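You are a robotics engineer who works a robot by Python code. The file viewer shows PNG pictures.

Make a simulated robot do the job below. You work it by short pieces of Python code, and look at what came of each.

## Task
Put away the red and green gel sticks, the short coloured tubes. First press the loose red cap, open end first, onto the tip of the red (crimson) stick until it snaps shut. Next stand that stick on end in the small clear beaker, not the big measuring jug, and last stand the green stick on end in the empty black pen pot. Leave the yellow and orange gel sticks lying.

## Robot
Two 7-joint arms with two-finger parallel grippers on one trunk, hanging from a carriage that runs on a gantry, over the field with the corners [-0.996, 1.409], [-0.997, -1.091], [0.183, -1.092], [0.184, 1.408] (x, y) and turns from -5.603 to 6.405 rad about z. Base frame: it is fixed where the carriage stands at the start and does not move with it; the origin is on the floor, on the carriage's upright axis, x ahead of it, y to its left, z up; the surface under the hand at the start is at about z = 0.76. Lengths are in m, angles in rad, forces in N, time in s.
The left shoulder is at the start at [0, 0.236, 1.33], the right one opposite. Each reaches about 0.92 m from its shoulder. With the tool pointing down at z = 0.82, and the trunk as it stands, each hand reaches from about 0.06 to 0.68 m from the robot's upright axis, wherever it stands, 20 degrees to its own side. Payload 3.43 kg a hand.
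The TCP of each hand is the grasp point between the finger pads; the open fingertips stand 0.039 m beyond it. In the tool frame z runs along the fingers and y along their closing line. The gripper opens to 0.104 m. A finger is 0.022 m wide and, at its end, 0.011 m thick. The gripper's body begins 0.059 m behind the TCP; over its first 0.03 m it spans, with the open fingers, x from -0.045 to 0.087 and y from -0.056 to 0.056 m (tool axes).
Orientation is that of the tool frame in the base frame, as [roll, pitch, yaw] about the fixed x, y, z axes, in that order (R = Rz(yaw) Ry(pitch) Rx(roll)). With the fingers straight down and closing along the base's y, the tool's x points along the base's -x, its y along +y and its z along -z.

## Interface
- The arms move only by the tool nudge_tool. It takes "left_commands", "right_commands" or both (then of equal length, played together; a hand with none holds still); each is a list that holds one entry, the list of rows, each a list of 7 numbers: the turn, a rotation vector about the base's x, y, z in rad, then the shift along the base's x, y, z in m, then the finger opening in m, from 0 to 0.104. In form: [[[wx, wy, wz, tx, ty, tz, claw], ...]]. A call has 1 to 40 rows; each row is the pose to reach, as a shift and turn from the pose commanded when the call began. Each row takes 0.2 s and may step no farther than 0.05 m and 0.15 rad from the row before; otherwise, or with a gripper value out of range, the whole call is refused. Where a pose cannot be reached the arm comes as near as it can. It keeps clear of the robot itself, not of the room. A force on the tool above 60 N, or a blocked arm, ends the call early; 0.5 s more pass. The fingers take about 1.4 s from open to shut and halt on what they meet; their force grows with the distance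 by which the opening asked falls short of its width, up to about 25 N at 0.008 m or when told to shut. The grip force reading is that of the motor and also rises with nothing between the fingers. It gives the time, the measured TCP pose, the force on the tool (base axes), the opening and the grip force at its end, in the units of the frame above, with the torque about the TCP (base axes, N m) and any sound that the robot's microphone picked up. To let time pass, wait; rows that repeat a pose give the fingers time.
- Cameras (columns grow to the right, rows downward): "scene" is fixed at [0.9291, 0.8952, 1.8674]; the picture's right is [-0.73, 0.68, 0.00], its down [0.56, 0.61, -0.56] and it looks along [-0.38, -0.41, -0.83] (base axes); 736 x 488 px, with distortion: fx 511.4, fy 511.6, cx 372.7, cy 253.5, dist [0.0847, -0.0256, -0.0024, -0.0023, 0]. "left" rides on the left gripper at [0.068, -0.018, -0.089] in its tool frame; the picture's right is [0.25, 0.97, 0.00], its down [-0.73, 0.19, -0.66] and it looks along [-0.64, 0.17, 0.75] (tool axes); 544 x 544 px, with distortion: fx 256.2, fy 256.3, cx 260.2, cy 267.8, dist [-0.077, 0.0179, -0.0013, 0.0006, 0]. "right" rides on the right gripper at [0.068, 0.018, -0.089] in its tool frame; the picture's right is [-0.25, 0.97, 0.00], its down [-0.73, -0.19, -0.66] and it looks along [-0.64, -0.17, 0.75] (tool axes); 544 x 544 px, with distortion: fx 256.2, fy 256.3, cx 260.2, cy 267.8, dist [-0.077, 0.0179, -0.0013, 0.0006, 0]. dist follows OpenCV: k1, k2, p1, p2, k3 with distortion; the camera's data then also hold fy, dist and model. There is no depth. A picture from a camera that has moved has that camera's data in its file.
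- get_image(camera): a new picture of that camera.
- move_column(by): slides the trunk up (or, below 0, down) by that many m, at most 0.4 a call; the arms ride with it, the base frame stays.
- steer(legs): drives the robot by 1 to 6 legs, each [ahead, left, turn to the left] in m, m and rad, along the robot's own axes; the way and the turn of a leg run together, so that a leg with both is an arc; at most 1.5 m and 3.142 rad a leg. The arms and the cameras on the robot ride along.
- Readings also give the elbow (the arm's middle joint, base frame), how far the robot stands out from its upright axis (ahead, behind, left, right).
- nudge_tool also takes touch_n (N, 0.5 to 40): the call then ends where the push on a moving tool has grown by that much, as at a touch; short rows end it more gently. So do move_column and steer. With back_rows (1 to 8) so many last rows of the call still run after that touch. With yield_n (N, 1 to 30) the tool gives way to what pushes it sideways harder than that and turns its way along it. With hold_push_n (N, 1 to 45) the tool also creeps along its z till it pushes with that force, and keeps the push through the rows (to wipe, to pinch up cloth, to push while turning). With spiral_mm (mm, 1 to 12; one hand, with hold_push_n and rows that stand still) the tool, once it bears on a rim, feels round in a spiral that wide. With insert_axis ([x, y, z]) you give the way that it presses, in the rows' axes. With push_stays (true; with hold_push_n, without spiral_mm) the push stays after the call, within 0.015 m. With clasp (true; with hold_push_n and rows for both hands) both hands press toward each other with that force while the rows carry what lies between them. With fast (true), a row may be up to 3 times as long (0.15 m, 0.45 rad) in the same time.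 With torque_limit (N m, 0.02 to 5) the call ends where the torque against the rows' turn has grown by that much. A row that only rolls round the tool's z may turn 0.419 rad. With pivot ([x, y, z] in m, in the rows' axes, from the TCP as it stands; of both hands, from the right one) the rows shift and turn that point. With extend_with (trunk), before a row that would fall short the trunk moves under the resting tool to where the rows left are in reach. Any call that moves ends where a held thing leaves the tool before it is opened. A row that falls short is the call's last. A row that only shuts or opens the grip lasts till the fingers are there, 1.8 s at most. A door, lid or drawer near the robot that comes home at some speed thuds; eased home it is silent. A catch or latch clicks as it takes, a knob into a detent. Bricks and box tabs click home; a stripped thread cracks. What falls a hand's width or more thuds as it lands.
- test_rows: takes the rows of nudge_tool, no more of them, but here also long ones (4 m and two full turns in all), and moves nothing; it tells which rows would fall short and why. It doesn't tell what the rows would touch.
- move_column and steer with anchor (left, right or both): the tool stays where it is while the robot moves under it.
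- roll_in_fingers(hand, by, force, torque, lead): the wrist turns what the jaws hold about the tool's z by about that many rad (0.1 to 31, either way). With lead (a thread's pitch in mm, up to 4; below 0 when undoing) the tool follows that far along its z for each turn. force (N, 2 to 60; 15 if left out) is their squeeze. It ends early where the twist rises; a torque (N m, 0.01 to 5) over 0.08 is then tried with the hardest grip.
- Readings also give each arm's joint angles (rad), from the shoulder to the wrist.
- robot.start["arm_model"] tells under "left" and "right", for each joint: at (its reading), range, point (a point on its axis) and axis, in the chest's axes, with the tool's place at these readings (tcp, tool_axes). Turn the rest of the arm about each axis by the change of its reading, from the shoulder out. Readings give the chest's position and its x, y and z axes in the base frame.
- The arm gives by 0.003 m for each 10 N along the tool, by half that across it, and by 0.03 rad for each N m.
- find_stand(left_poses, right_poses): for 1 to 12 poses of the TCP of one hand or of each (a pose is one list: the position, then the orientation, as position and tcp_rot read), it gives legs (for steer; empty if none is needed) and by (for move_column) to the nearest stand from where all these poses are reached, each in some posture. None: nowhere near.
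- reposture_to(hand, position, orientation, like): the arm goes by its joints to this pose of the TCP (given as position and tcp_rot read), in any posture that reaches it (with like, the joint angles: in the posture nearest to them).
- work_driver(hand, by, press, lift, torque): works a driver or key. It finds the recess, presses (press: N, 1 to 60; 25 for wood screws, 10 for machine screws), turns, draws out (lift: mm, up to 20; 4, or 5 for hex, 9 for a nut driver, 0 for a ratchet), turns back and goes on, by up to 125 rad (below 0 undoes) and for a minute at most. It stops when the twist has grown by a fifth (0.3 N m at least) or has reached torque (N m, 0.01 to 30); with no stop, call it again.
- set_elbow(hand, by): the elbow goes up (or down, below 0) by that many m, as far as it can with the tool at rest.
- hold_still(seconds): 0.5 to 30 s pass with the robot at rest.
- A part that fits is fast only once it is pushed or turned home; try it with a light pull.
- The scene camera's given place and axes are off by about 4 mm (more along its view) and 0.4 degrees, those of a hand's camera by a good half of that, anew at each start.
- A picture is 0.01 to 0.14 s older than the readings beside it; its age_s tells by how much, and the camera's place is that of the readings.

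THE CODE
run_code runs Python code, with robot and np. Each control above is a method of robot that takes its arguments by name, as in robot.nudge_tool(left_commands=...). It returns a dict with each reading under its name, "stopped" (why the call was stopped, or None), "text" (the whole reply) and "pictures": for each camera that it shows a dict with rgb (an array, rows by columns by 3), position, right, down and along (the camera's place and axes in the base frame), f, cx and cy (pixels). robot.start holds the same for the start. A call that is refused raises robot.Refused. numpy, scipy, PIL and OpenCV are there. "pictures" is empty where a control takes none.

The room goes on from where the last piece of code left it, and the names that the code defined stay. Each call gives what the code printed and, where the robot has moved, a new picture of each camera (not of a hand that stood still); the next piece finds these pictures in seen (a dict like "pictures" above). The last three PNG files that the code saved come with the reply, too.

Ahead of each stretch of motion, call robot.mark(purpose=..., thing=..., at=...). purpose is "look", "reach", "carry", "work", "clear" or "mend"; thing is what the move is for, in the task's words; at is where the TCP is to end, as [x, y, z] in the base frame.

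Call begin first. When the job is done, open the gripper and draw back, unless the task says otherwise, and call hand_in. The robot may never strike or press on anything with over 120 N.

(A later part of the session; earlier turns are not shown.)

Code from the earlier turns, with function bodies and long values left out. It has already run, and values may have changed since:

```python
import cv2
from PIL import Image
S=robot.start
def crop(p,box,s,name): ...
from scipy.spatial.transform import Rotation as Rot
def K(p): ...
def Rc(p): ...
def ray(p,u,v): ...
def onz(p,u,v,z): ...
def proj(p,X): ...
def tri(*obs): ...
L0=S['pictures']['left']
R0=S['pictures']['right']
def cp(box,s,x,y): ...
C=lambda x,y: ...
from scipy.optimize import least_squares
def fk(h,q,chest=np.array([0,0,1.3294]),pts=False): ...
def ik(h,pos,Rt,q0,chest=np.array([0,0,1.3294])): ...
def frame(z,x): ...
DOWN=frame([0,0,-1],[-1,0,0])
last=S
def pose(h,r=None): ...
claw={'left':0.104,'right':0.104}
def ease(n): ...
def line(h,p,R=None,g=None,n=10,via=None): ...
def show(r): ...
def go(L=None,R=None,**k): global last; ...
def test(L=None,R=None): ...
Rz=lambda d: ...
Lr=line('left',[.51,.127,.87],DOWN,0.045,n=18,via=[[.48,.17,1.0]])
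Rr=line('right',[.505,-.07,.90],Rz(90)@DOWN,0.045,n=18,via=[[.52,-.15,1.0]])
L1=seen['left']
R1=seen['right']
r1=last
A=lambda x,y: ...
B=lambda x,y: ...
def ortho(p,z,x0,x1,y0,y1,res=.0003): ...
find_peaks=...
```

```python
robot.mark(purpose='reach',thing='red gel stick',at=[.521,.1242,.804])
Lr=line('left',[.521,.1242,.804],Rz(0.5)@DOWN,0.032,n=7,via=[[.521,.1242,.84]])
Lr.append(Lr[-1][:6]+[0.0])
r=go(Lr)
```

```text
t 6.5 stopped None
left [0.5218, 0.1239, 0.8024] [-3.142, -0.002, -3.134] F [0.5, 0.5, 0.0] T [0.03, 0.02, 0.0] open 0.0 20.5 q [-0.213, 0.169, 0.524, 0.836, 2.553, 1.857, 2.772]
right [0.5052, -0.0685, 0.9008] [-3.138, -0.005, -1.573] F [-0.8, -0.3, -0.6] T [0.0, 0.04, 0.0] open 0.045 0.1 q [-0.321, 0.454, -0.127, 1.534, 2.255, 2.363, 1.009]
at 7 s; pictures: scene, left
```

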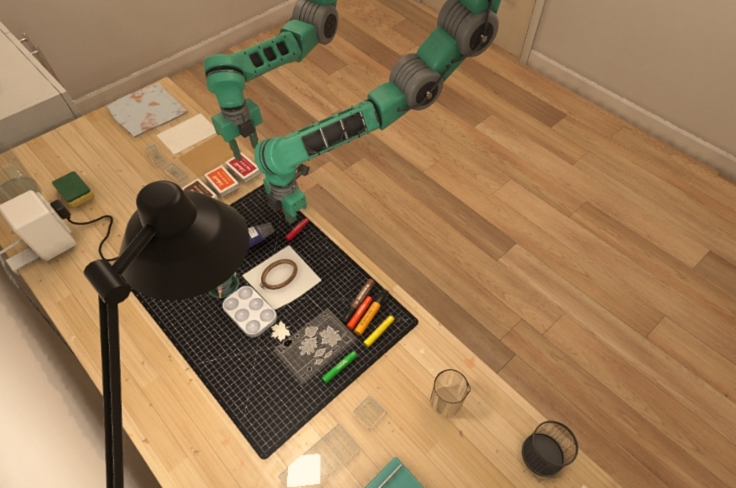

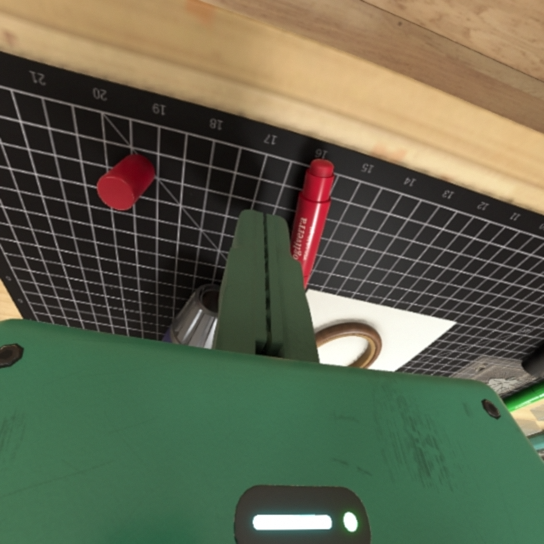

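```python
print(r['text'])
L2=seen['left'];r2=last
R2=robot.get_image(camera='right')['pictures']['right'];S2=seen['scene']
crop(L2,(80,100,380,340),4,'a.png')
crop(R2,(240,250,350,350),10,'b.png')
crop(S2,(260,170,330,250),12,'c.png')
p,R=pose('left')
for z in (0,.02,.03,.039):
    X=[p+R@np.array([x,0,z]) for x in (.011,0,-.011)]
    print(z,proj(L2,X).round(1).tolist(),proj(R2,X).round(1).tolist(),proj(S2,X).round(1).tolist())
print(proj(L2,[[0.5148, 0.0547, 0.7894],[0.4916, 0.0389, 0.7623]]))
```

```text
t: 6.5
left_position: [0.5218, 0.1239, 0.8024]
left_tcp_rot: [-3.142, -0.002, -3.134]
left_contact_force: [0.5, 0.5, 0.0]
left_wrist_torque: [0.03, 0.02, 0.0]
left_opening: 0.0
left_finger_force: 20.5
left_joint angles: [-0.213, 0.169, 0.524, 0.836, 2.553, 1.857, 2.772]
left_elbow: [0.1559, 0.202, 1.0688]
right_position: [0.5052, -0.0685, 0.9008]
right_tcp_rot: [-3.138, -0.005, -1.573]
right_contact_force: [-0.8, -0.3, -0.6]
right_wrist_torque: [0.0, 0.04, 0.0]
right_opening: 0.045
right_finger_force: 0.1
right_joint angles: [-0.321, 0.454, -0.127, 1.534, 2.255, 2.363, 1.009]
right_elbow: [0.1496, -0.1867, 1.0438]
left joints allow a turn about the tool's z of: [5.76, -0.175]
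trunk travel left (down, up): [-0.423, 0.217]
robot x, y, heading: [-0.0015, 0.0013, -0.0]
stands out: [0.579, 0.094, 0.32, 0.325]
chest position: [-0.0001, 0.0001, 1.3294]
chest axes: [[1.0, 0.0, 0.0], [0.0, 1.0, 0.0], [0.0, 0.0, 1.0]]
0 [[272.0, 236.4], [265.1, 256.2], [259.0, 273.6]] [[296.7, 328.2], [287.9, 329.6], [279.1, 330.9]] [[289.9, 213.7], [286.6, 215.9], [283.3, 218.2]]
0.02 [[270.4, 213.1], [264.5, 231.7], [259.1, 248.5]] [[295.2, 315.3], [286.7, 316.7], [278.4, 318.1]] [[291.0, 218.4], [287.7, 220.6], [284.4, 222.8]]
0.03 [[269.8, 203.4], [264.2, 221.5], [259.1, 237.8]] [[294.5, 309.2], [286.2, 310.6], [278.1, 312.0]] [[291.5, 220.7], [288.2, 222.9], [285.0, 225.1]]
0.039 [[269.3, 195.7], [264.0, 213.2], [259.2, 229.2]] [[293.8, 304.0], [285.8, 305.4], [277.8, 306.8]] [[291.9, 222.7], [288.7, 224.9], [285.5, 227.2]]
[[116.5244 193.7487]
 [103.1743 114.8695]]
at 7 s; pictures: a.png, b.png, c.png
```

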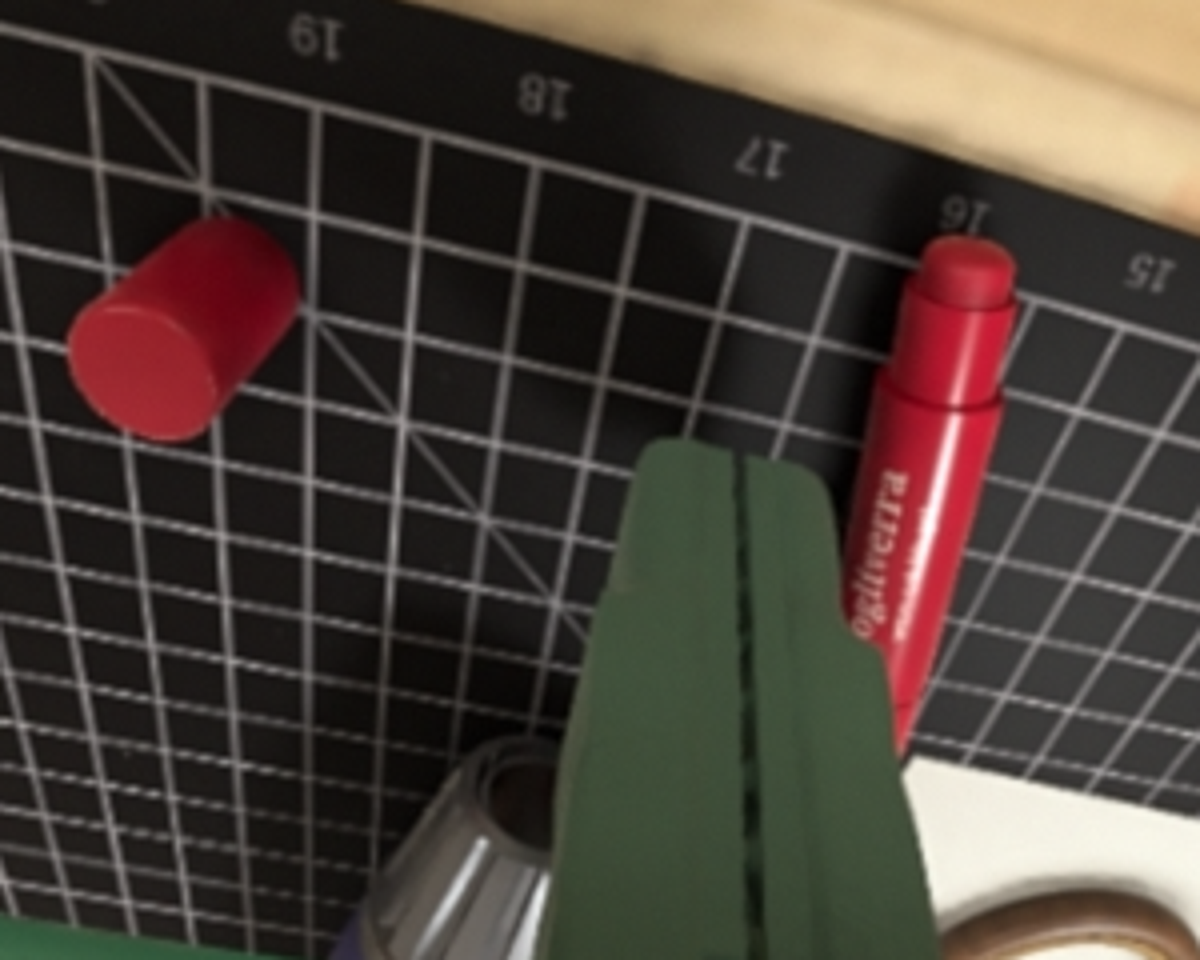

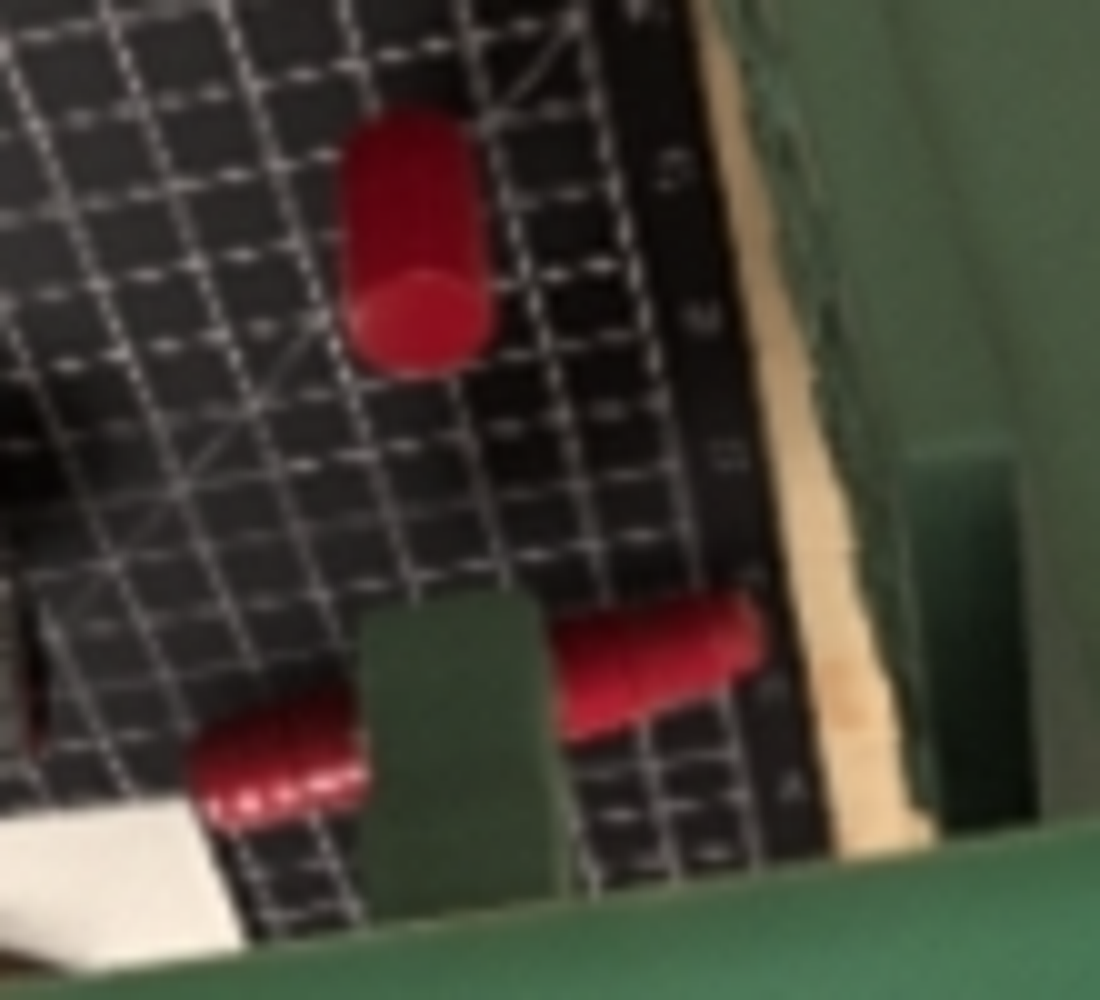

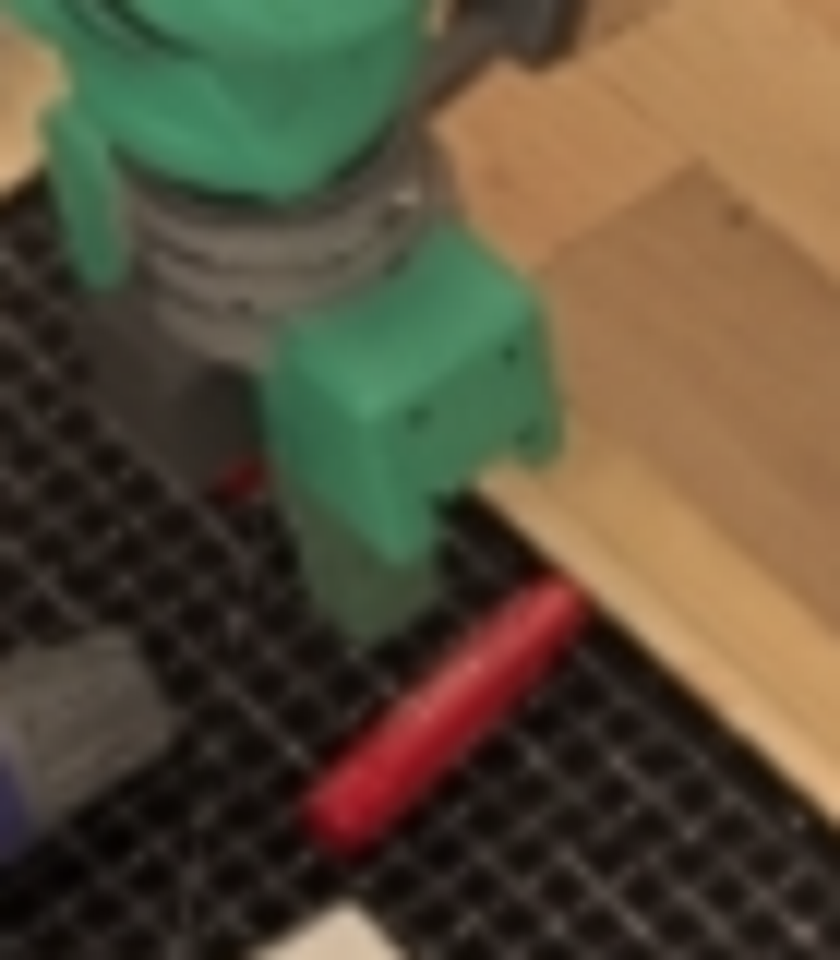

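```python
def totool(X,h,r): p,R=pose(h,r); return R.T@(X-p)
def toolray(pic,u,v,h,r):
    p,R=pose(h,r);o,d=ray(pic,u,v);return R.T@(o-p),R.T@d
def ontool(pic,u,v,h,r,ax,val):
    o,d=toolray(pic,u,v,h,r);return o+d*(val-o[ax])/d[ax]
print('open',ontool(L0,162,172,'left',S,1,-.052),ontool(L0,354,219,'left',S,1,.052))
print('open R',ontool(R0,165,216,'right',S,1,-.052),ontool(R0,357,166,'right',S,1,.052))
print('45',ontool(L1,217,194,'left',r1,1,-.0226),ontool(L1,308.5,216,'left',r1,1,.0226))
print('shut',[ontool(L2,264,213,'left',r2,0,x) for x in (.011,.009,.005,0)])
for y in (-.011,-.008,0): print('from right',ontool(R2,293,308.3,'left',r2,1,y),ontool(R2,276,310.5,'left',r2,1,y))
A2=lambda x,y:cp((80,100),4,x,y);B2=lambda x,y:cp((240,250),10,x,y)
print('grid',tri((L1,*A(102,70)),(L2,*A2(91,52))),tri((L1,*A(398,462)),(L2,*A2(404,424))))
print('cap',tri((L1,*A(162,381)),(L2,*A2(143,373)),(R2,*B2(420,324))))
print('tip',tri((L2,*A2(968,262)),(R2,*B2(760,628))),'butt',onz(R2,*B2(192,785),.77))
print(onz(L2,*A2(878,378),.77),onz(L2,*A2(1003,402),.77),onz(L2,*A2(845,540),.77),onz(L2,*A2(918,705),.77))
for p,b in ((L2,(.485,.535,.005,.045)),(L2,(.485,.55,.17,.27))):
    o=ortho(p,.763,*b).mean(2)
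    for ax,a0 in ((1,b[0]),(0,b[2])):
        pr=o.mean(ax);k,_=find_peaks(pr,distance=28,prominence=5);print(ax,a0+k*.0003,np.polyfit(np.arange(len(k)),k*.0003,1)[0])
Image.fromarray(np.hstack([ortho(L2,.77,.44,.62,.0,.21),ortho(R2,.77,.44,.62,.0,.21)])).save('a.png')
crop(L0,(60,150,420,350),3.5,'b.png')
```

```text
open [ 0.0167 -0.052   0.0228] [0.0093 0.052  0.0388]
open R [ 0.014 -0.052  0.035] [0.0136 0.052  0.0388]
45 [ 0.0369 -0.0226 -0.0275] [0.0093 0.0226 0.0284]
shut [array([ 0.011 , -0.0032,  0.0186]), array([ 0.009 , -0.0027,  0.0223]), array([ 0.005 , -0.0015,  0.0299]), array([0.    , 0.    , 0.0392])]
from right [ 0.0104 -0.011   0.0228] [-0.0115 -0.011   0.0239]
from right [ 0.0101 -0.008   0.0253] [-0.0121 -0.008   0.0264]
from right [0.0092 0.     0.032 ] [-0.0137  0.      0.0332]
grid (array([0.4909, 0.0392, 0.7633]), [0.00044468533995422314, 0.00044468533995429296]) (array([0.5311, 0.0771, 0.7597]), [0.0001660498784765414, 0.00016604987847652016])
cap (array([0.5148, 0.0545, 0.7894]), [0.00044828932234970443, 0.0003939043634647273, 6.379198242020241e-05])
tip (array([0.4855, 0.1424, 0.769 ]), [0.0009576517455774708, 0.0009576517455774814]) butt [0.5676 0.1552 0.77  ]
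[0.503  0.1372 0.77  ] [0.5018 0.1542 0.77  ] [0.5275 0.1414 0.77  ] [0.5548 0.1637 0.77  ]
1 [0.4904 0.503  0.5159 0.5291] 0.012899999999999998
0 [0.0125 0.0254 0.0386] 0.013050000000000003
1 [0.4901 0.503  0.5159 0.5288 0.5417] 0.0129
0 [0.1808 0.1937 0.2066 0.2195 0.2324 0.2453 0.2579] 0.012867857142857141
at 7 s; pictures: a.png, b.png
```

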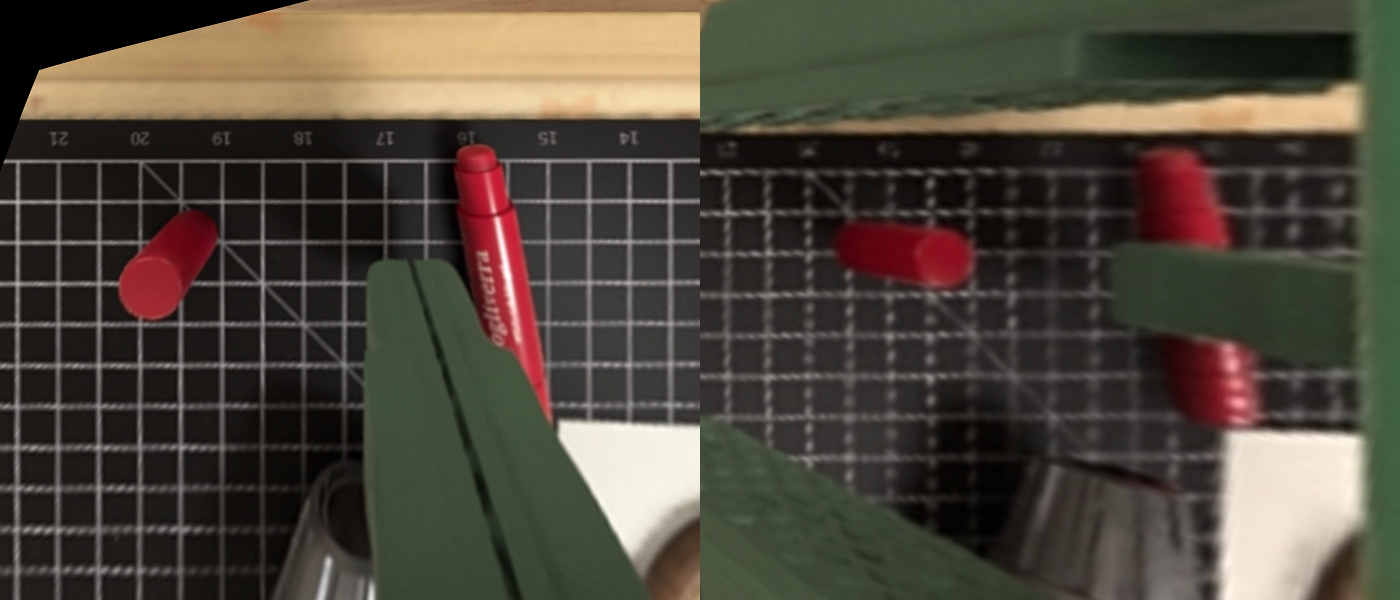

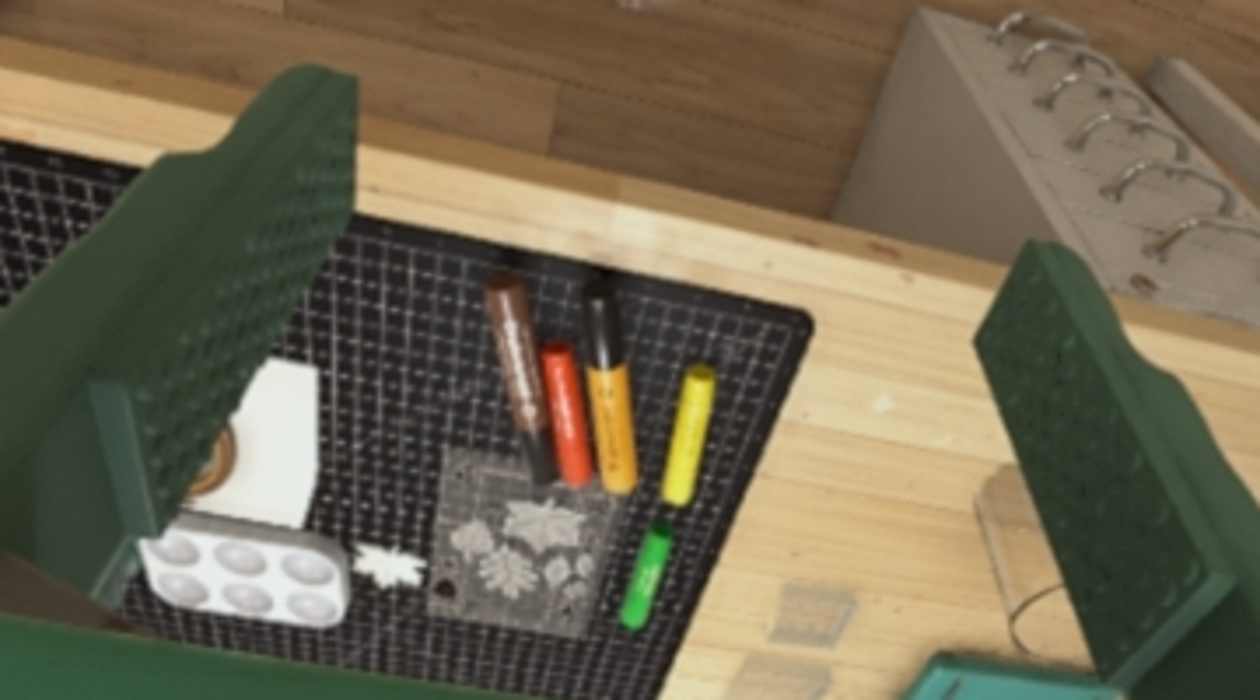

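```python
crop(R0,(130,150,400,270),4.5,'a.png')
crop(R1,(170,170,350,260),7,'b.png')
def camtool(pic,h,r):
    p,R=pose(h,r);return R.T@(np.array(pic['position'])-p),R.T@Rc(pic)
for pic,rr in ((L0,S),(L1,r1),(L2,r2)): print(camtool(pic,'left',rr)[0],camtool(pic,'left',rr)[1][:,2])
for pic,rr in ((R0,S),(R1,r1),(R2,r2)): print(camtool(pic,'right',rr)[0],camtool(pic,'right',rr)[1][:,2])
obs=[(L0,S,1,-1,.104,161.6,171.6),(L0,S,-1,-1,.104,161.4,209),(L0,S,1,1,.104,354.2,218.2),(L0,S,-1,1,.104,338.2,247.4),
(L1,r1,1,-1,.0452,217.1,194.2),(L1,r1,1,1,.0452,308.3,215.9),(L2,r2,1,0,0,263.9,212.9)]
def res(v):
    e=[]
    for pic,rr,sx,sy,g,u,w in obs:
        p,R=pose('left',rr);X=np.array([sx*v[4],sy*(g/2+v[5]),v[3]+(0.039-v[3])*g/.104])-v[:3]
        e+=list(proj(pic,p+R@X)[0]-[u,w])
    return np.r_[e,v[:3]/.003*.5]
f=least_squares(res,[0,0,0,.02,.011,0],x_scale=.001);print(f.x,f.fun)
```

```text
[ 0.0681 -0.0198 -0.0908] [-0.6341  0.1667  0.755 ]
[ 0.0681 -0.019  -0.0907] [-0.6349  0.1659  0.7546]
[ 0.0689 -0.0203 -0.0903] [-0.6361  0.1666  0.7534]
[ 0.0683  0.0168 -0.0887] [-0.635  -0.1685  0.7539]
[ 0.0707  0.0178 -0.0885] [-0.6367 -0.1655  0.7532]
[ 0.0707  0.0178 -0.0885] [-0.6367 -0.1662  0.753 ]
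[-0.0003  0.0026  0.0033  0.0217  0.0105  0.001 ] [ 0.5421  0.4278 -0.055  -0.3464  0.117   0.6213 -0.1324  0.362  -1.0259
 -1.0658 -0.8567 -0.8132  1.3733  0.8709 -0.0574  0.431   0.5556]
at 7 s; pictures: a.png, b.png
```

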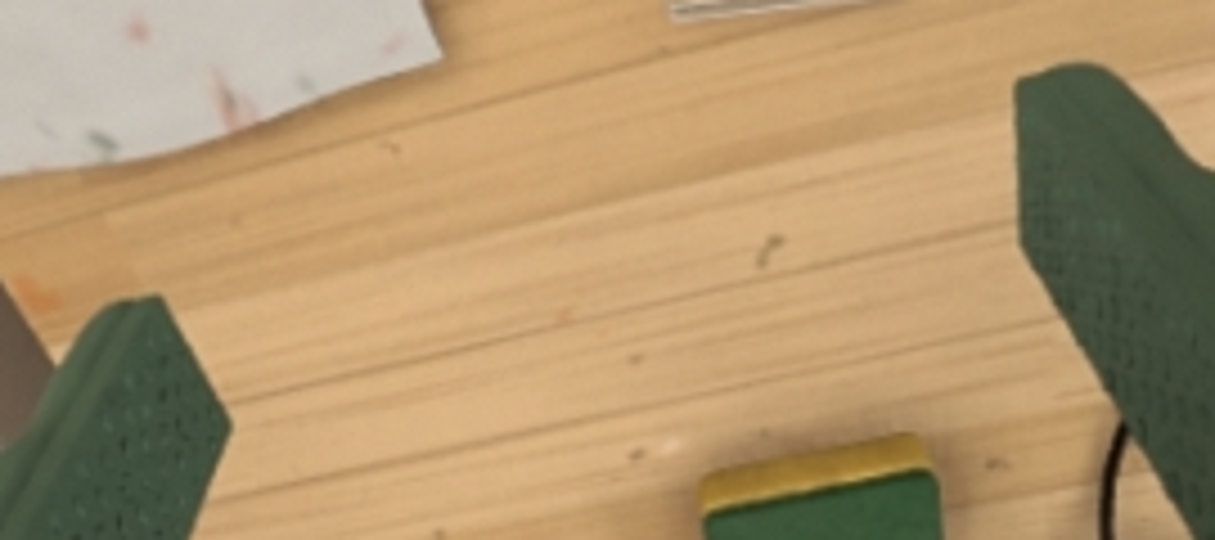

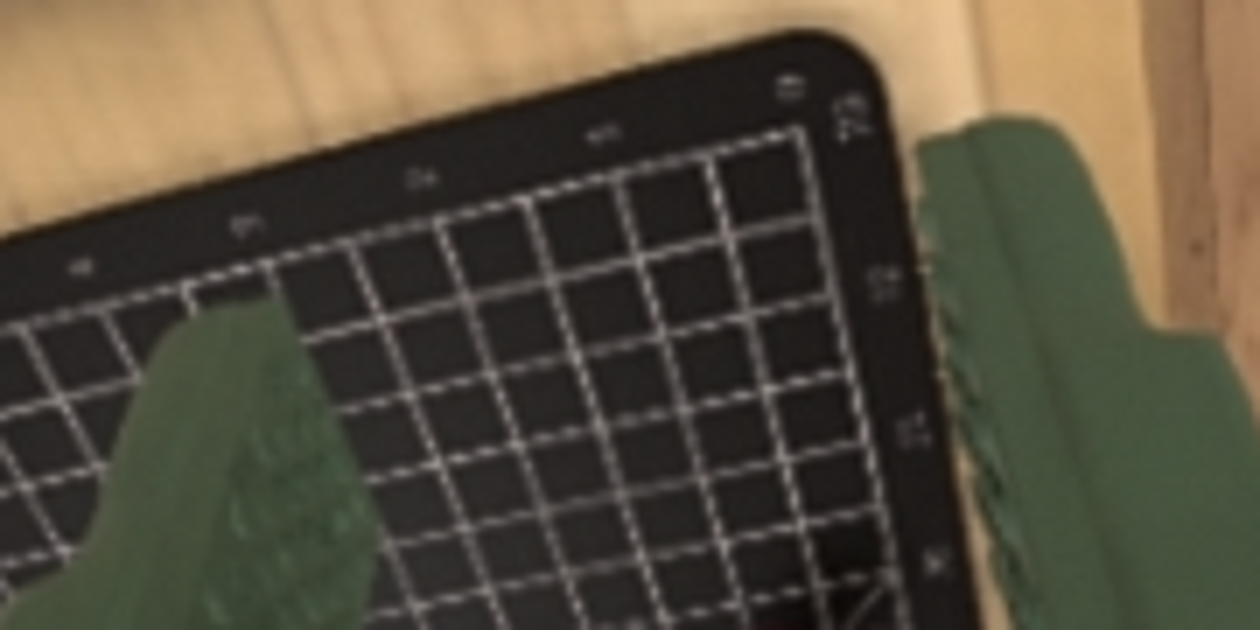

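```python
cmd={'left':(np.array([0.5212,0.1245,0.8028]),pose('left')[1]),'right':(np.array([.505,-.069,.9004]),Rz(90)@DOWN)}
def line(h,p,R=None,g=None,n=10,via=None):
    p0,R0=cmd[h]; w=np.zeros(3) if R is None else Rot.from_matrix(R@R0.T).as_rotvec()
    g=claw[h] if g is None else g; rows=[]; p=np.array(p,float)
    for s in ease(n):
        P=[p0]+[np.array(v,float) for v in (via or [])]+[p]
        while len(P)>1: P=[a+(b-a)*s for a,b in zip(P,P[1:])]
        rows.append([*(w*s),*(P[0]-p0),claw[h]+(g-claw[h])*s])
    return [[float(v) for v in r] for r in rows]
def go(L=None,R=None,**k):
    global last
    a={}
    if L: a['left_commands']=[L]
    if R: a['right_commands']=[R]
    r=robot.nudge_tool(**a,**k); last=r
    for h,rows in (('left',L),('right',R)):
        if rows:
            claw[h]=rows[-1][6]
            if r['stopped'] or 'hold_push_n' in k or 'yield_n' in k: cmd[h]=pose(h)
            else: cmd[h]=(cmd[h][0]+rows[-1][3:6],Rot.from_rotvec(rows[-1][:3]).as_matrix()@cmd[h][1])
    show(r)
    print([l for l in r['text'].split('\n') if not l.startswith(('left_','right_','t:','trunk','robot x','stands','chest'))])
    return r
robot.mark(purpose='mend',thing='red gel stick',at=[.534,.1535,.789])
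Lr=line('left',[.534,.1535,.799],Rz(9)@DOWN,0.032,n=10,via=[[.521,.1245,.835],[.534,.1535,.835],[.534,.1535,.82]])
for i,row in enumerate(Lr): row[6]=float(min(0.032,0.008*i))
r=go(Lr)
r=go([[0,0,0,0,0,-0.002*i,0.032] for i in range(1,8)],touch_n=3)
```

```text
t 8.9 stopped None
left [0.5343, 0.1529, 0.8005] [-3.133, 0.002, -2.988] F [-0.2, 0.3, -0.2] T [-0.01, 0.0, 0.03] open 0.032 0.1 q [-0.15, 0.206, 0.489, 0.824, 2.571, 1.834, 2.868]
right [0.5052, -0.0685, 0.9008] [-3.138, -0.005, -1.573] F [0.2, 0.4, -0.7] T [-0.02, -0.03, -0.03] open 0.045 0.1 q [-0.321, 0.454, -0.127, 1.534, 2.255, 2.361, 1.009]
["left joints allow a turn about the tool's z of: [5.934, -0.175]"]
t 10.9 stopped stopped in row 7 (left hand): the force on the tool changed by as much as was asked; the commanded pose now lies on the row's line, as far along as the tool got
left [0.5341, 0.1531, 0.7903] [-3.133, 0.002, -2.988] F [0.2, 0.0, 0.7] T [0.01, -0.05, 0.01] open 0.032 0.1 q [-0.152, 0.225, 0.463, 0.806, 2.588, 1.798, 2.885]
right [0.5052, -0.0685, 0.9007] [-3.138, -0.005, -1.573] F [0.0, -0.9, -0.9] T [0.04, -0.02, -0.01] open 0.045 0.1 q [-0.321, 0.454, -0.127, 1.534, 2.255, 2.363, 1.009]
["left joints allow a turn about the tool's z of: [5.934, 0.0]", "stopped in row 7 (left hand): the force on the tool changed by as much as was asked; the commanded pose now lies on the row's line, as far along as the tool got"]
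at 11 s; pictures: scene, left
```

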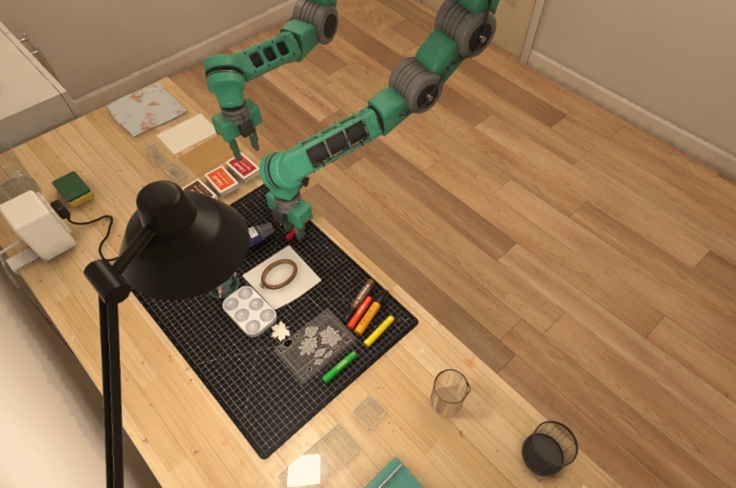

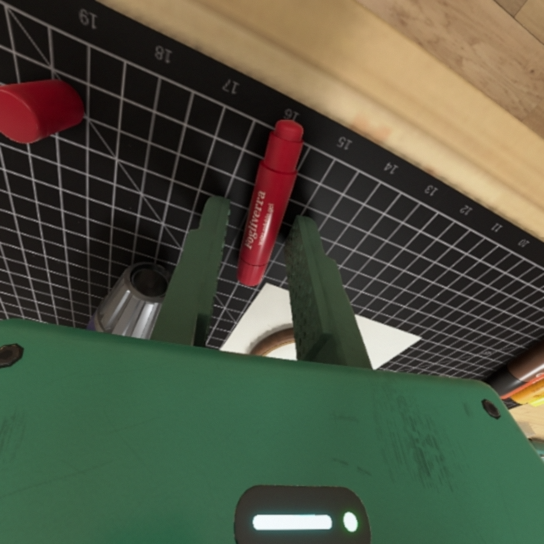

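```python
L3=seen['left'];r3=last
robot.mark(purpose='reach',thing='red gel stick',at=[.534,.153,.79])
r=go([[0,0,0,0,0,-0.0005,0.022],[0,0,0,0,0,-0.0005,0.0]])
```

```text
t 12.3 stopped None
left [0.534, 0.1531, 0.7901] [-3.133, 0.002, -2.988] F [0.1, 0.4, -0.3] T [-0.01, -0.03, -0.01] open 0.0158 24.8 q [-0.152, 0.225, 0.461, 0.806, 2.588, 1.796, 2.885]
right [0.5052, -0.0685, 0.9008] [-3.138, -0.005, -1.573] F [-0.3, 0.8, -0.2] T [0.0, 0.0, -0.04] open 0.045 0.0 q [-0.321, 0.454, -0.127, 1.534, 2.255, 2.361, 1.009]
["left joints allow a turn about the tool's z of: [5.934, 0.0]"]
at 12 s; pictures: scene, left
```

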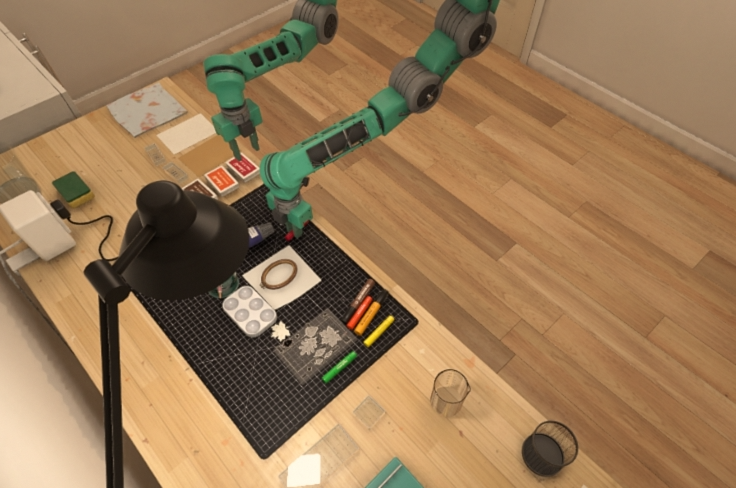

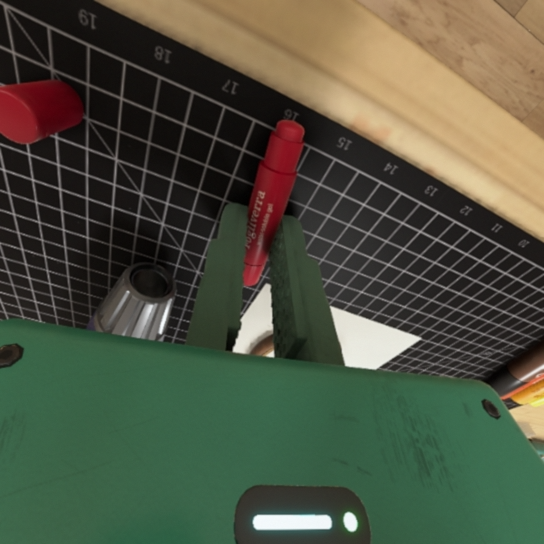

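```python
L4=seen['left'];r4=last
qL=np.array(last['left_joint angles'])
RM=Rz(15)@frame([1,0,0],[0,0,1]);pM=np.array([.475,.165,.86])
qM,e=ik('left',pM,RM,np.array([-.5,-.3,.2,1.45,1.1,.95,1.7]));print(qM,e)
p0,R0_=cmd['left'];n=32;Lr=[];prev=R0_;pp=p0
Ra=fk('left',qL)[1];Rb=fk('left',qM)[1]
def trap(n,a=0.25):
    t=(np.arange(n)+.5)/n;v=np.minimum(1,np.minimum(t,1-t)/a);s=np.cumsum(v);return s/s[-1]
so=np.r_[np.zeros(2),trap(n-2,.2)];sp=trap(n,.12)
for i in range(n):
    P=[p0,p0+[0,0,.14],np.array([.5,.18,.89]),pM]
    while len(P)>1: P=[a+(b-a)*sp[i] for a,b in zip(P,P[1:])]
    Rq=fk('left',qL+(qM-qL)*so[i])[1]
    Rq=Rot.from_rotvec(Rot.from_matrix(R0_@Ra.T).as_rotvec()*(1-so[i])+Rot.from_matrix(RM@Rb.T).as_rotvec()*so[i]).as_matrix()@Rq
    Lr.append([float(v) for v in [*Rot.from_matrix(Rq@R0_.T).as_rotvec(),*(P[0]-p0),0.0]])
    if i%3==1: print(i,P[0],Rq[:,2],Rq[:,0],round(Rot.from_matrix(Rq@prev.T).magnitude(),3),np.round(Lr[-1][:3],2))
    prev=Rq
Rr=[[0,0,0,0,0,0,.045]]*18+line('right',[.5148,.0547,.84],Rz(90)@DOWN,0.036,n=14,via=[[.514,.04,.89]])
test(Lr,Rr)
print(ik('right',np.array([.494,.17,.96]),Rz(90)@DOWN,np.array(last['right_joint angles'])))
```

```text
[-0.441  -0.3502  0.1523  1.4561  0.9902  0.8831  1.8024] 0.0
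1 [0.5341 0.1531 0.7974] [ 0.0033 -0.0082 -1.    ] [-0.9882 -0.153  -0.002 ] 0.0 [-0.  0.  0.]
4 [0.5329 0.154  0.8296] [ 0.0269  0.0514 -0.9983] [-0.9954 -0.0908 -0.0314] 0.05 [ 0.06 -0.02 -0.06]
7 [0.5298 0.1562 0.8573] [ 0.1064  0.2213 -0.9694] [-0.9902  0.112  -0.083 ] 0.112 [ 0.24 -0.08 -0.25]
10 [0.5249 0.1592 0.8755] [ 0.2312  0.4144 -0.8802] [-0.9194  0.389  -0.0582] 0.125 [ 0.49 -0.12 -0.53]
13 [0.5187 0.1625 0.8857] [ 0.3721  0.5534 -0.7452] [-0.7811  0.6203  0.0707] 0.128 [ 0.75 -0.12 -0.81]
16 [0.5114 0.1657 0.8891] [ 0.5203  0.6258 -0.581 ] [-0.594   0.754   0.2804] 0.131 [ 1.01 -0.1  -1.1 ]
19 [0.5034 0.1682 0.8873] [ 0.6648  0.6267 -0.4066] [-0.3878  0.7546  0.5293] 0.133 [ 1.28 -0.03 -1.39]
22 [0.4949 0.1695 0.8815] [ 0.7939  0.5584 -0.2408] [-0.1985  0.6121  0.7655] 0.135 [ 1.55  0.08 -1.67]
25 [0.4863 0.1691 0.8731] [ 0.8969  0.4305 -0.1008] [-0.0606  0.3454  0.9365] 0.136 [ 1.84  0.23 -1.94]
28 [0.4782 0.1667 0.8638] [ 0.9522  0.3048 -0.021 ] [-0.0071  0.0904  0.9959] 0.08 [ 2.06  0.38 -2.11]
31 [0.475 0.165 0.86 ] [ 0.9659  0.2588 -0.    ] [-0. -0.  1.] 0.011 [ 2.13  0.44 -2.17]
every row is in reach
(array([-0.6879,  0.7377,  0.2101,  0.798 ,  2.382 ,  2.1721,  1.4991]), 0.0)
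at 12 s; pictures: scene
```

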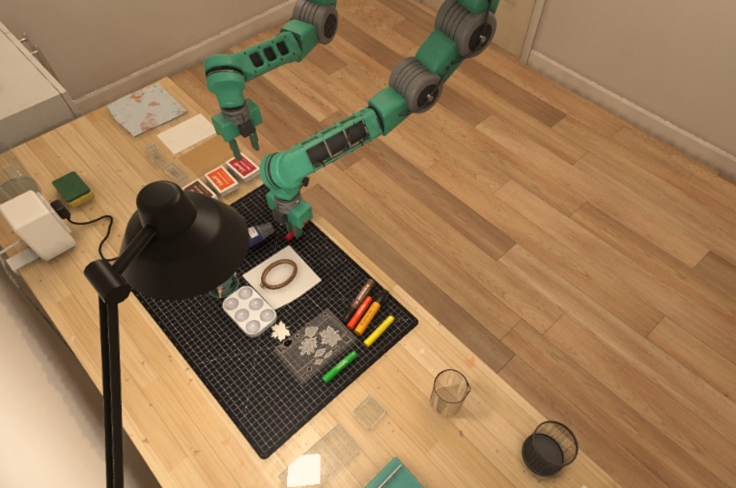

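```python
robot.mark(purpose='carry',thing='red gel stick',at=pM.tolist())
r=go(Lr,Rr)
```

```text
t 19.1 stopped None
left [0.475, 0.1646, 0.8595] [1.454, -1.562, 1.947] F [0.3, 0.5, 0.2] T [0.02, 0.0, 0.0] open 0.0158 24.6 q [-0.44, -0.543, 0.569, 1.173, 0.923, 0.906, 1.883]
right [0.5123, 0.0534, 0.8399] [-3.138, -0.002, -1.572] F [0.1, 0.2, 1.2] T [0.02, -0.01, -0.03] open 0.0358 0.0 q [-0.515, 0.689, -0.208, 1.124, 2.499, 1.957, 1.45]
["left joints allow a turn about the tool's z of: [5.061, -1.047]", "right joints allow a turn about the tool's z of: [1.396, -4.363]"]
at 19 s; pictures: scene, right, left
```

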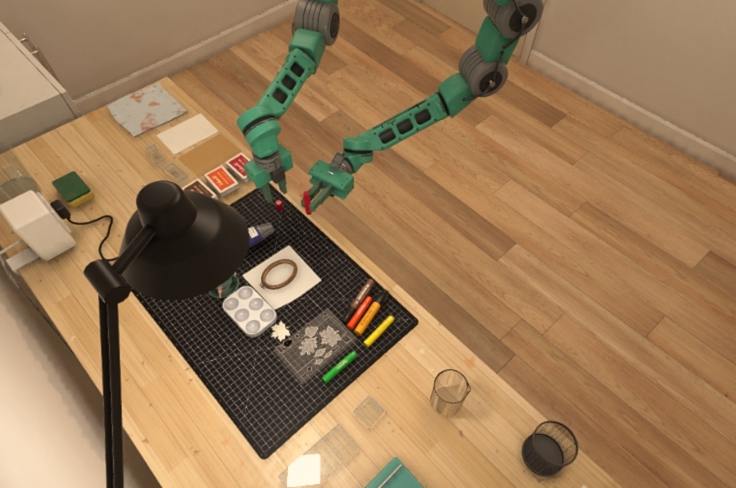

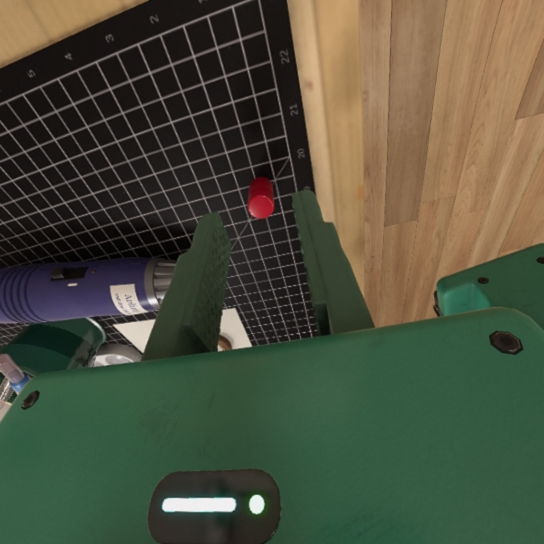

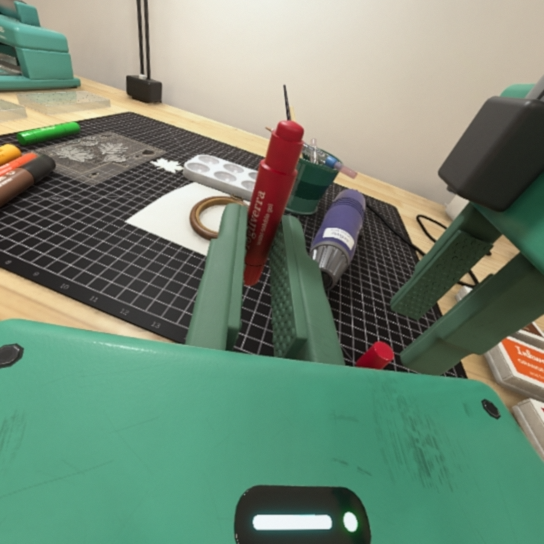

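```python
L5=seen['left'];R5=seen['right'];S5=seen['scene'];r5=last
def mkcam(pics,h):
    ps=[camtool(p,h,rr) for p,rr in pics]
    R=Rot.from_matrix([x[1] for x in ps]).mean().as_matrix();p=np.mean([x[0] for x in ps],0)
    c={k:pics[0][0][k] for k in ('f','fy','cx','cy','dist')};c.update(position=p,right=R[:,0],down=R[:,1],along=R[:,2]);return c
CLn=mkcam([(L0,S),(L1,r1),(L2,r2),(L3,r3),(L5,r5)],'left');CRn=mkcam([(R0,S),(R1,r1),(R5,r5)],'right')
print(CLn['position'],CRn['position'])
crop(R5,(195,165,325,265),9,'a.png');crop(L3,(195,180,325,280),9,'b.png');crop(L5,(340,270,470,380),8,'c.png')
```

```text
[ 0.0687 -0.0189 -0.0905] [ 0.069   0.0165 -0.0895]
at 19 s; pictures: a.png, b.png, c.png
```

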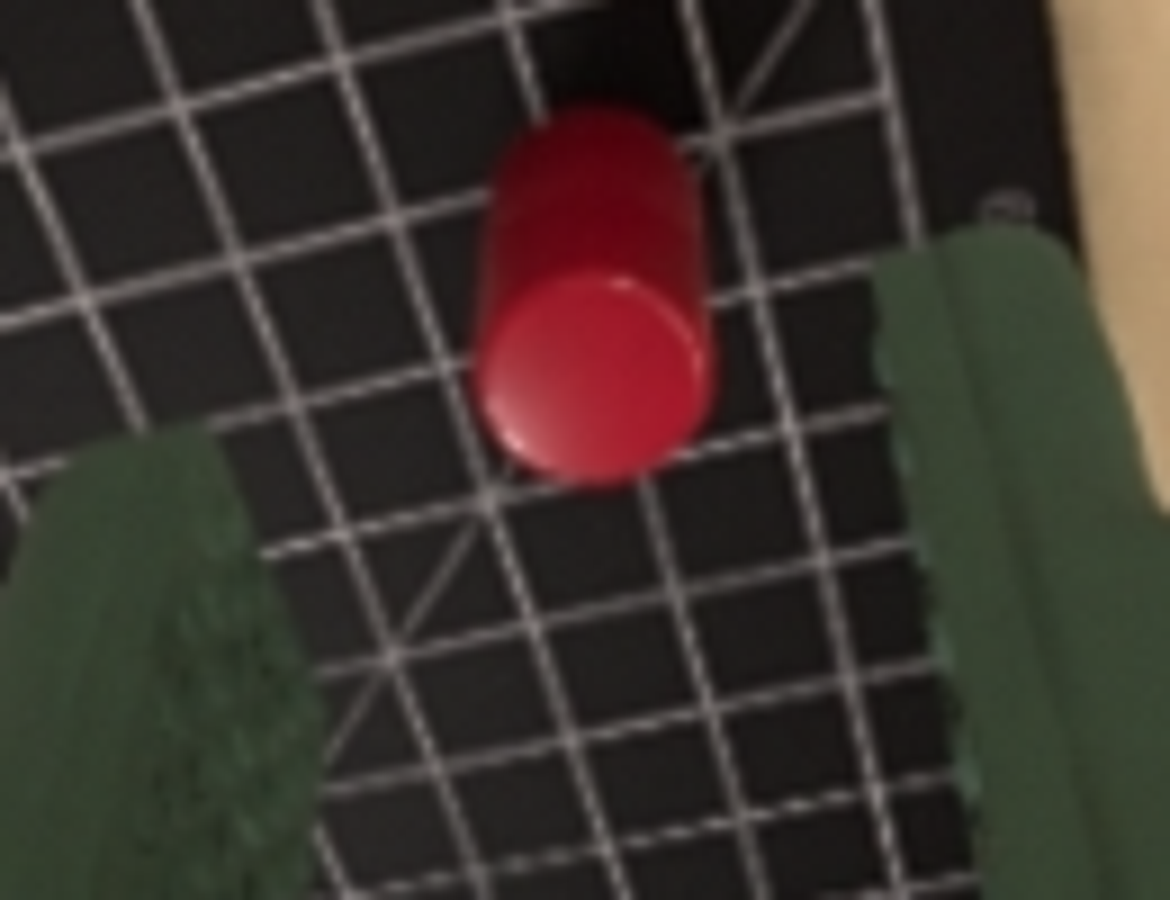

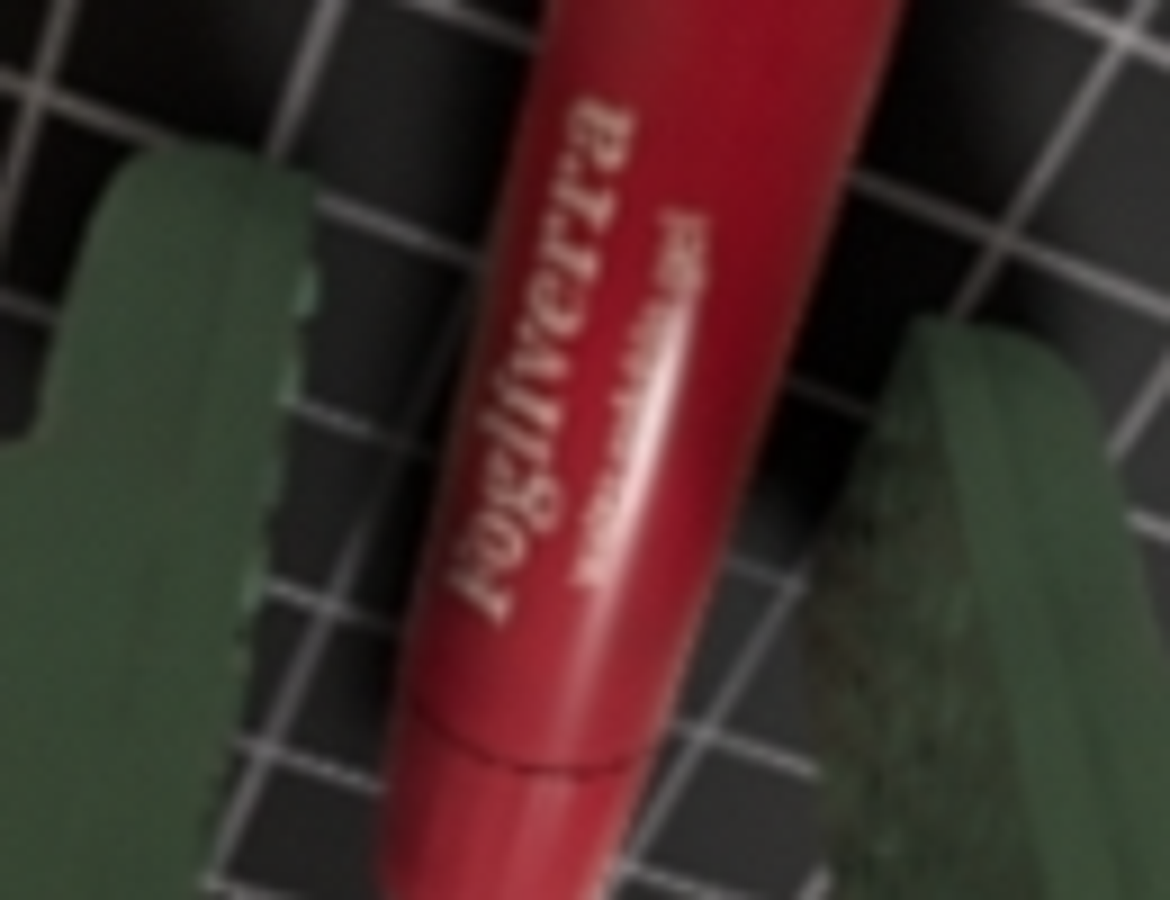

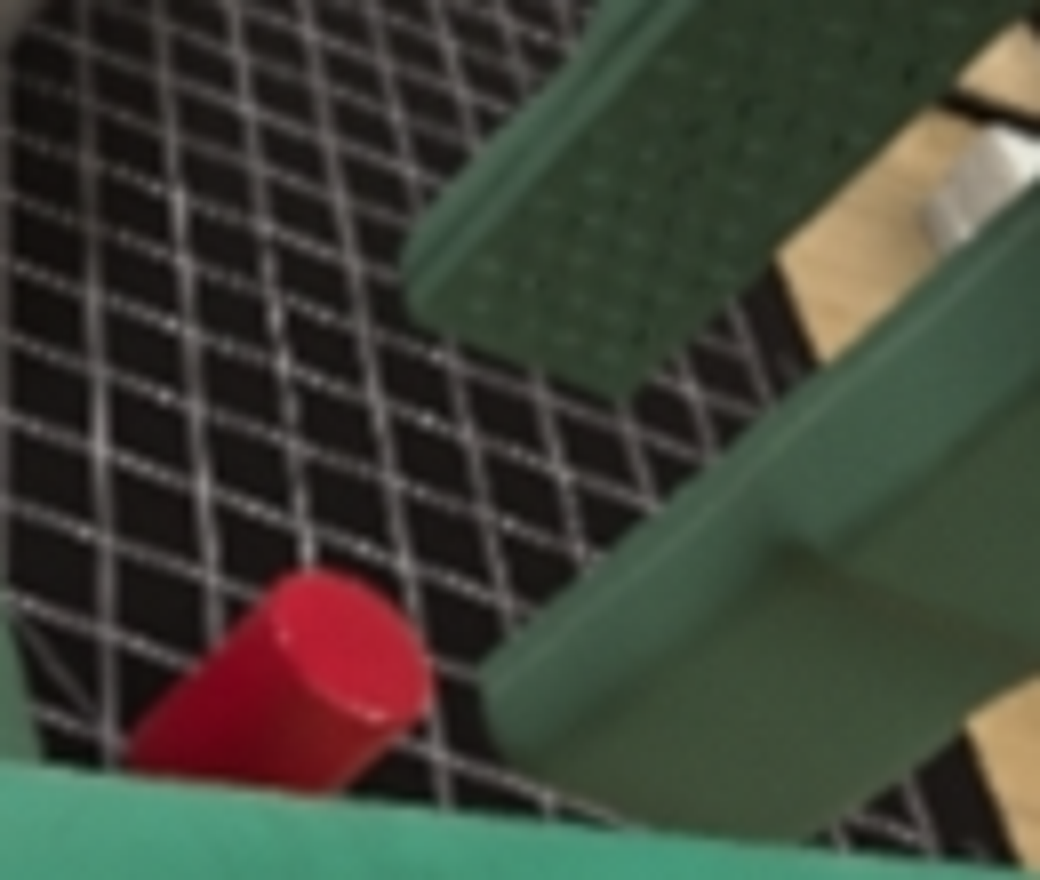

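```python
a=lambda x,y:cp((130,150),4.5,x,y);b=lambda x,y:cp((170,170),7,x,y);c=lambda x,y:cp((195,165),9,x,y);d=lambda x,y:cp((195,180),9,x,y);e_=lambda x,y:cp((340,270),8,x,y)
oR=[(1,-1,.104,*a(160,295)),(-1,-1,.104,*a(232,424)),(1,1,.104,*a(1016,80)),(-1,1,.104,*a(1020,243)),(1,-1,.045,*b(283,295)),(-1,-1,.045,*b(385,525)),(1,1,.045,*b(917,140)),(1,-1,.0358,*c(215,422)),(-1,-1,.0358,*c(333,712)),(1,1,.0358,*c(872,258))]
oL=[o[2:] for o in obs]+[(1,-1,.032,*d(315,178)),(1,1,.032,*d(915,315))]
def shifted(C,v):
    C=dict(C);C['position']=C['position']+v[:3];R=Rot.from_rotvec(v[3:6]).as_matrix()@Rc(C);C.update(right=R[:,0],down=R[:,1],along=R[:,2]);return C
def res(v):
    e=[]
    for C,O in ((shifted(CLn,v[:6]),oL),(shifted(CRn,v[6:12]),oR)):
        for sx,sy,g,u,w in O: e+=list(proj(C,np.array([sx*v[13],sy*(g/2+v[14]),v[12]+(0.039-v[12])*g/.104]))[0]-[u,w])
    return np.r_[e,v[:3]/.002*.4,v[3:6]/.004*.4,v[6:9]/.002*.4,v[9:12]/.004*.4]
f=least_squares(res,[0]*12+[.02,.011,0],x_scale=.001);print(f.x,np.abs(f.fun).max(),f.fun.std())
CL=shifted(CLn,f.x[:6]);CR=shifted(CRn,f.x[6:12]);tip0=f.x[12];print(CL['position'],CR['position'])
tipz=lambda g:tip0+(0.039-tip0)*g/.104
def wcam(pic,h):
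    Cn,C=(CLn,CL) if h=='left' else (CRn,CR)
    R=Rc(pic)@Rc(Cn).T;p=pic['position']-R@Cn['position']
    o=dict(pic);M=R@Rc(C);o.update(position=p+R@C['position'],right=M[:,0],down=M[:,1],along=M[:,2],tp=p,tR=R);return o
l5=wcam(L5,'left');r5c=wcam(R5,'right');print('tcp',l5['tp'],r5c['tp'],cmd['right'][0])
print('cap',tri((r5c,*c(596,378)),(l5,*e_(351,648))),onz(r5c,*c(596,378),.7885),tri((r5c,*c(596,378)),(wcam(R1,'right'),*B(461,467))))
print('cap w',onz(r5c,*c(477,385),.7885),onz(r5c,*c(716,368),.7885))
for sx,uv,uv2 in ((1,c(215,422),e_(622,402)),(-1,c(333,712),e_(410,320))):
    X=r5c['tp']+r5c['tR']@np.array([sx*f.x[13],-.0179-f.x[14],tipz(.0358)]);print(X,tri((r5c,*uv),(l5,*uv2)))
```

```text
[-0.0009  0.0024  0.003   0.0015  0.0009  0.0026 -0.0023  0.0011 -0.0001
 -0.0036 -0.0022  0.0014  0.0204  0.0106  0.001 ] 0.6396519019386915 0.2618645923242801
[ 0.0678 -0.0165 -0.0876] [ 0.0667  0.0176 -0.0897]
tcp [0.4739 0.1618 0.8601] [0.5139 0.0543 0.8417] [0.5148 0.0547 0.84  ]
cap (array([0.5131, 0.0572, 0.7921]), [0.0014428978488390952, 0.0014428978488390703]) [0.5148 0.0601 0.7885] (array([0.5144, 0.0615, 0.7856]), [0.000801668935996077, 0.0008016689359959649])
cap w [0.5228 0.0585 0.7885] [0.5067 0.0615 0.7885]
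[0.5329 0.0436 0.815 ] (array([0.5313, 0.0423, 0.8157]), [0.0014527005342572414, 0.0014527005342574609])
[0.5329 0.0647 0.8149] (array([0.5316, 0.0631, 0.8154]), [0.0012980427938703778, 0.001298042793870533])
at 19 s; pictures: none, as the robot has not moved
```

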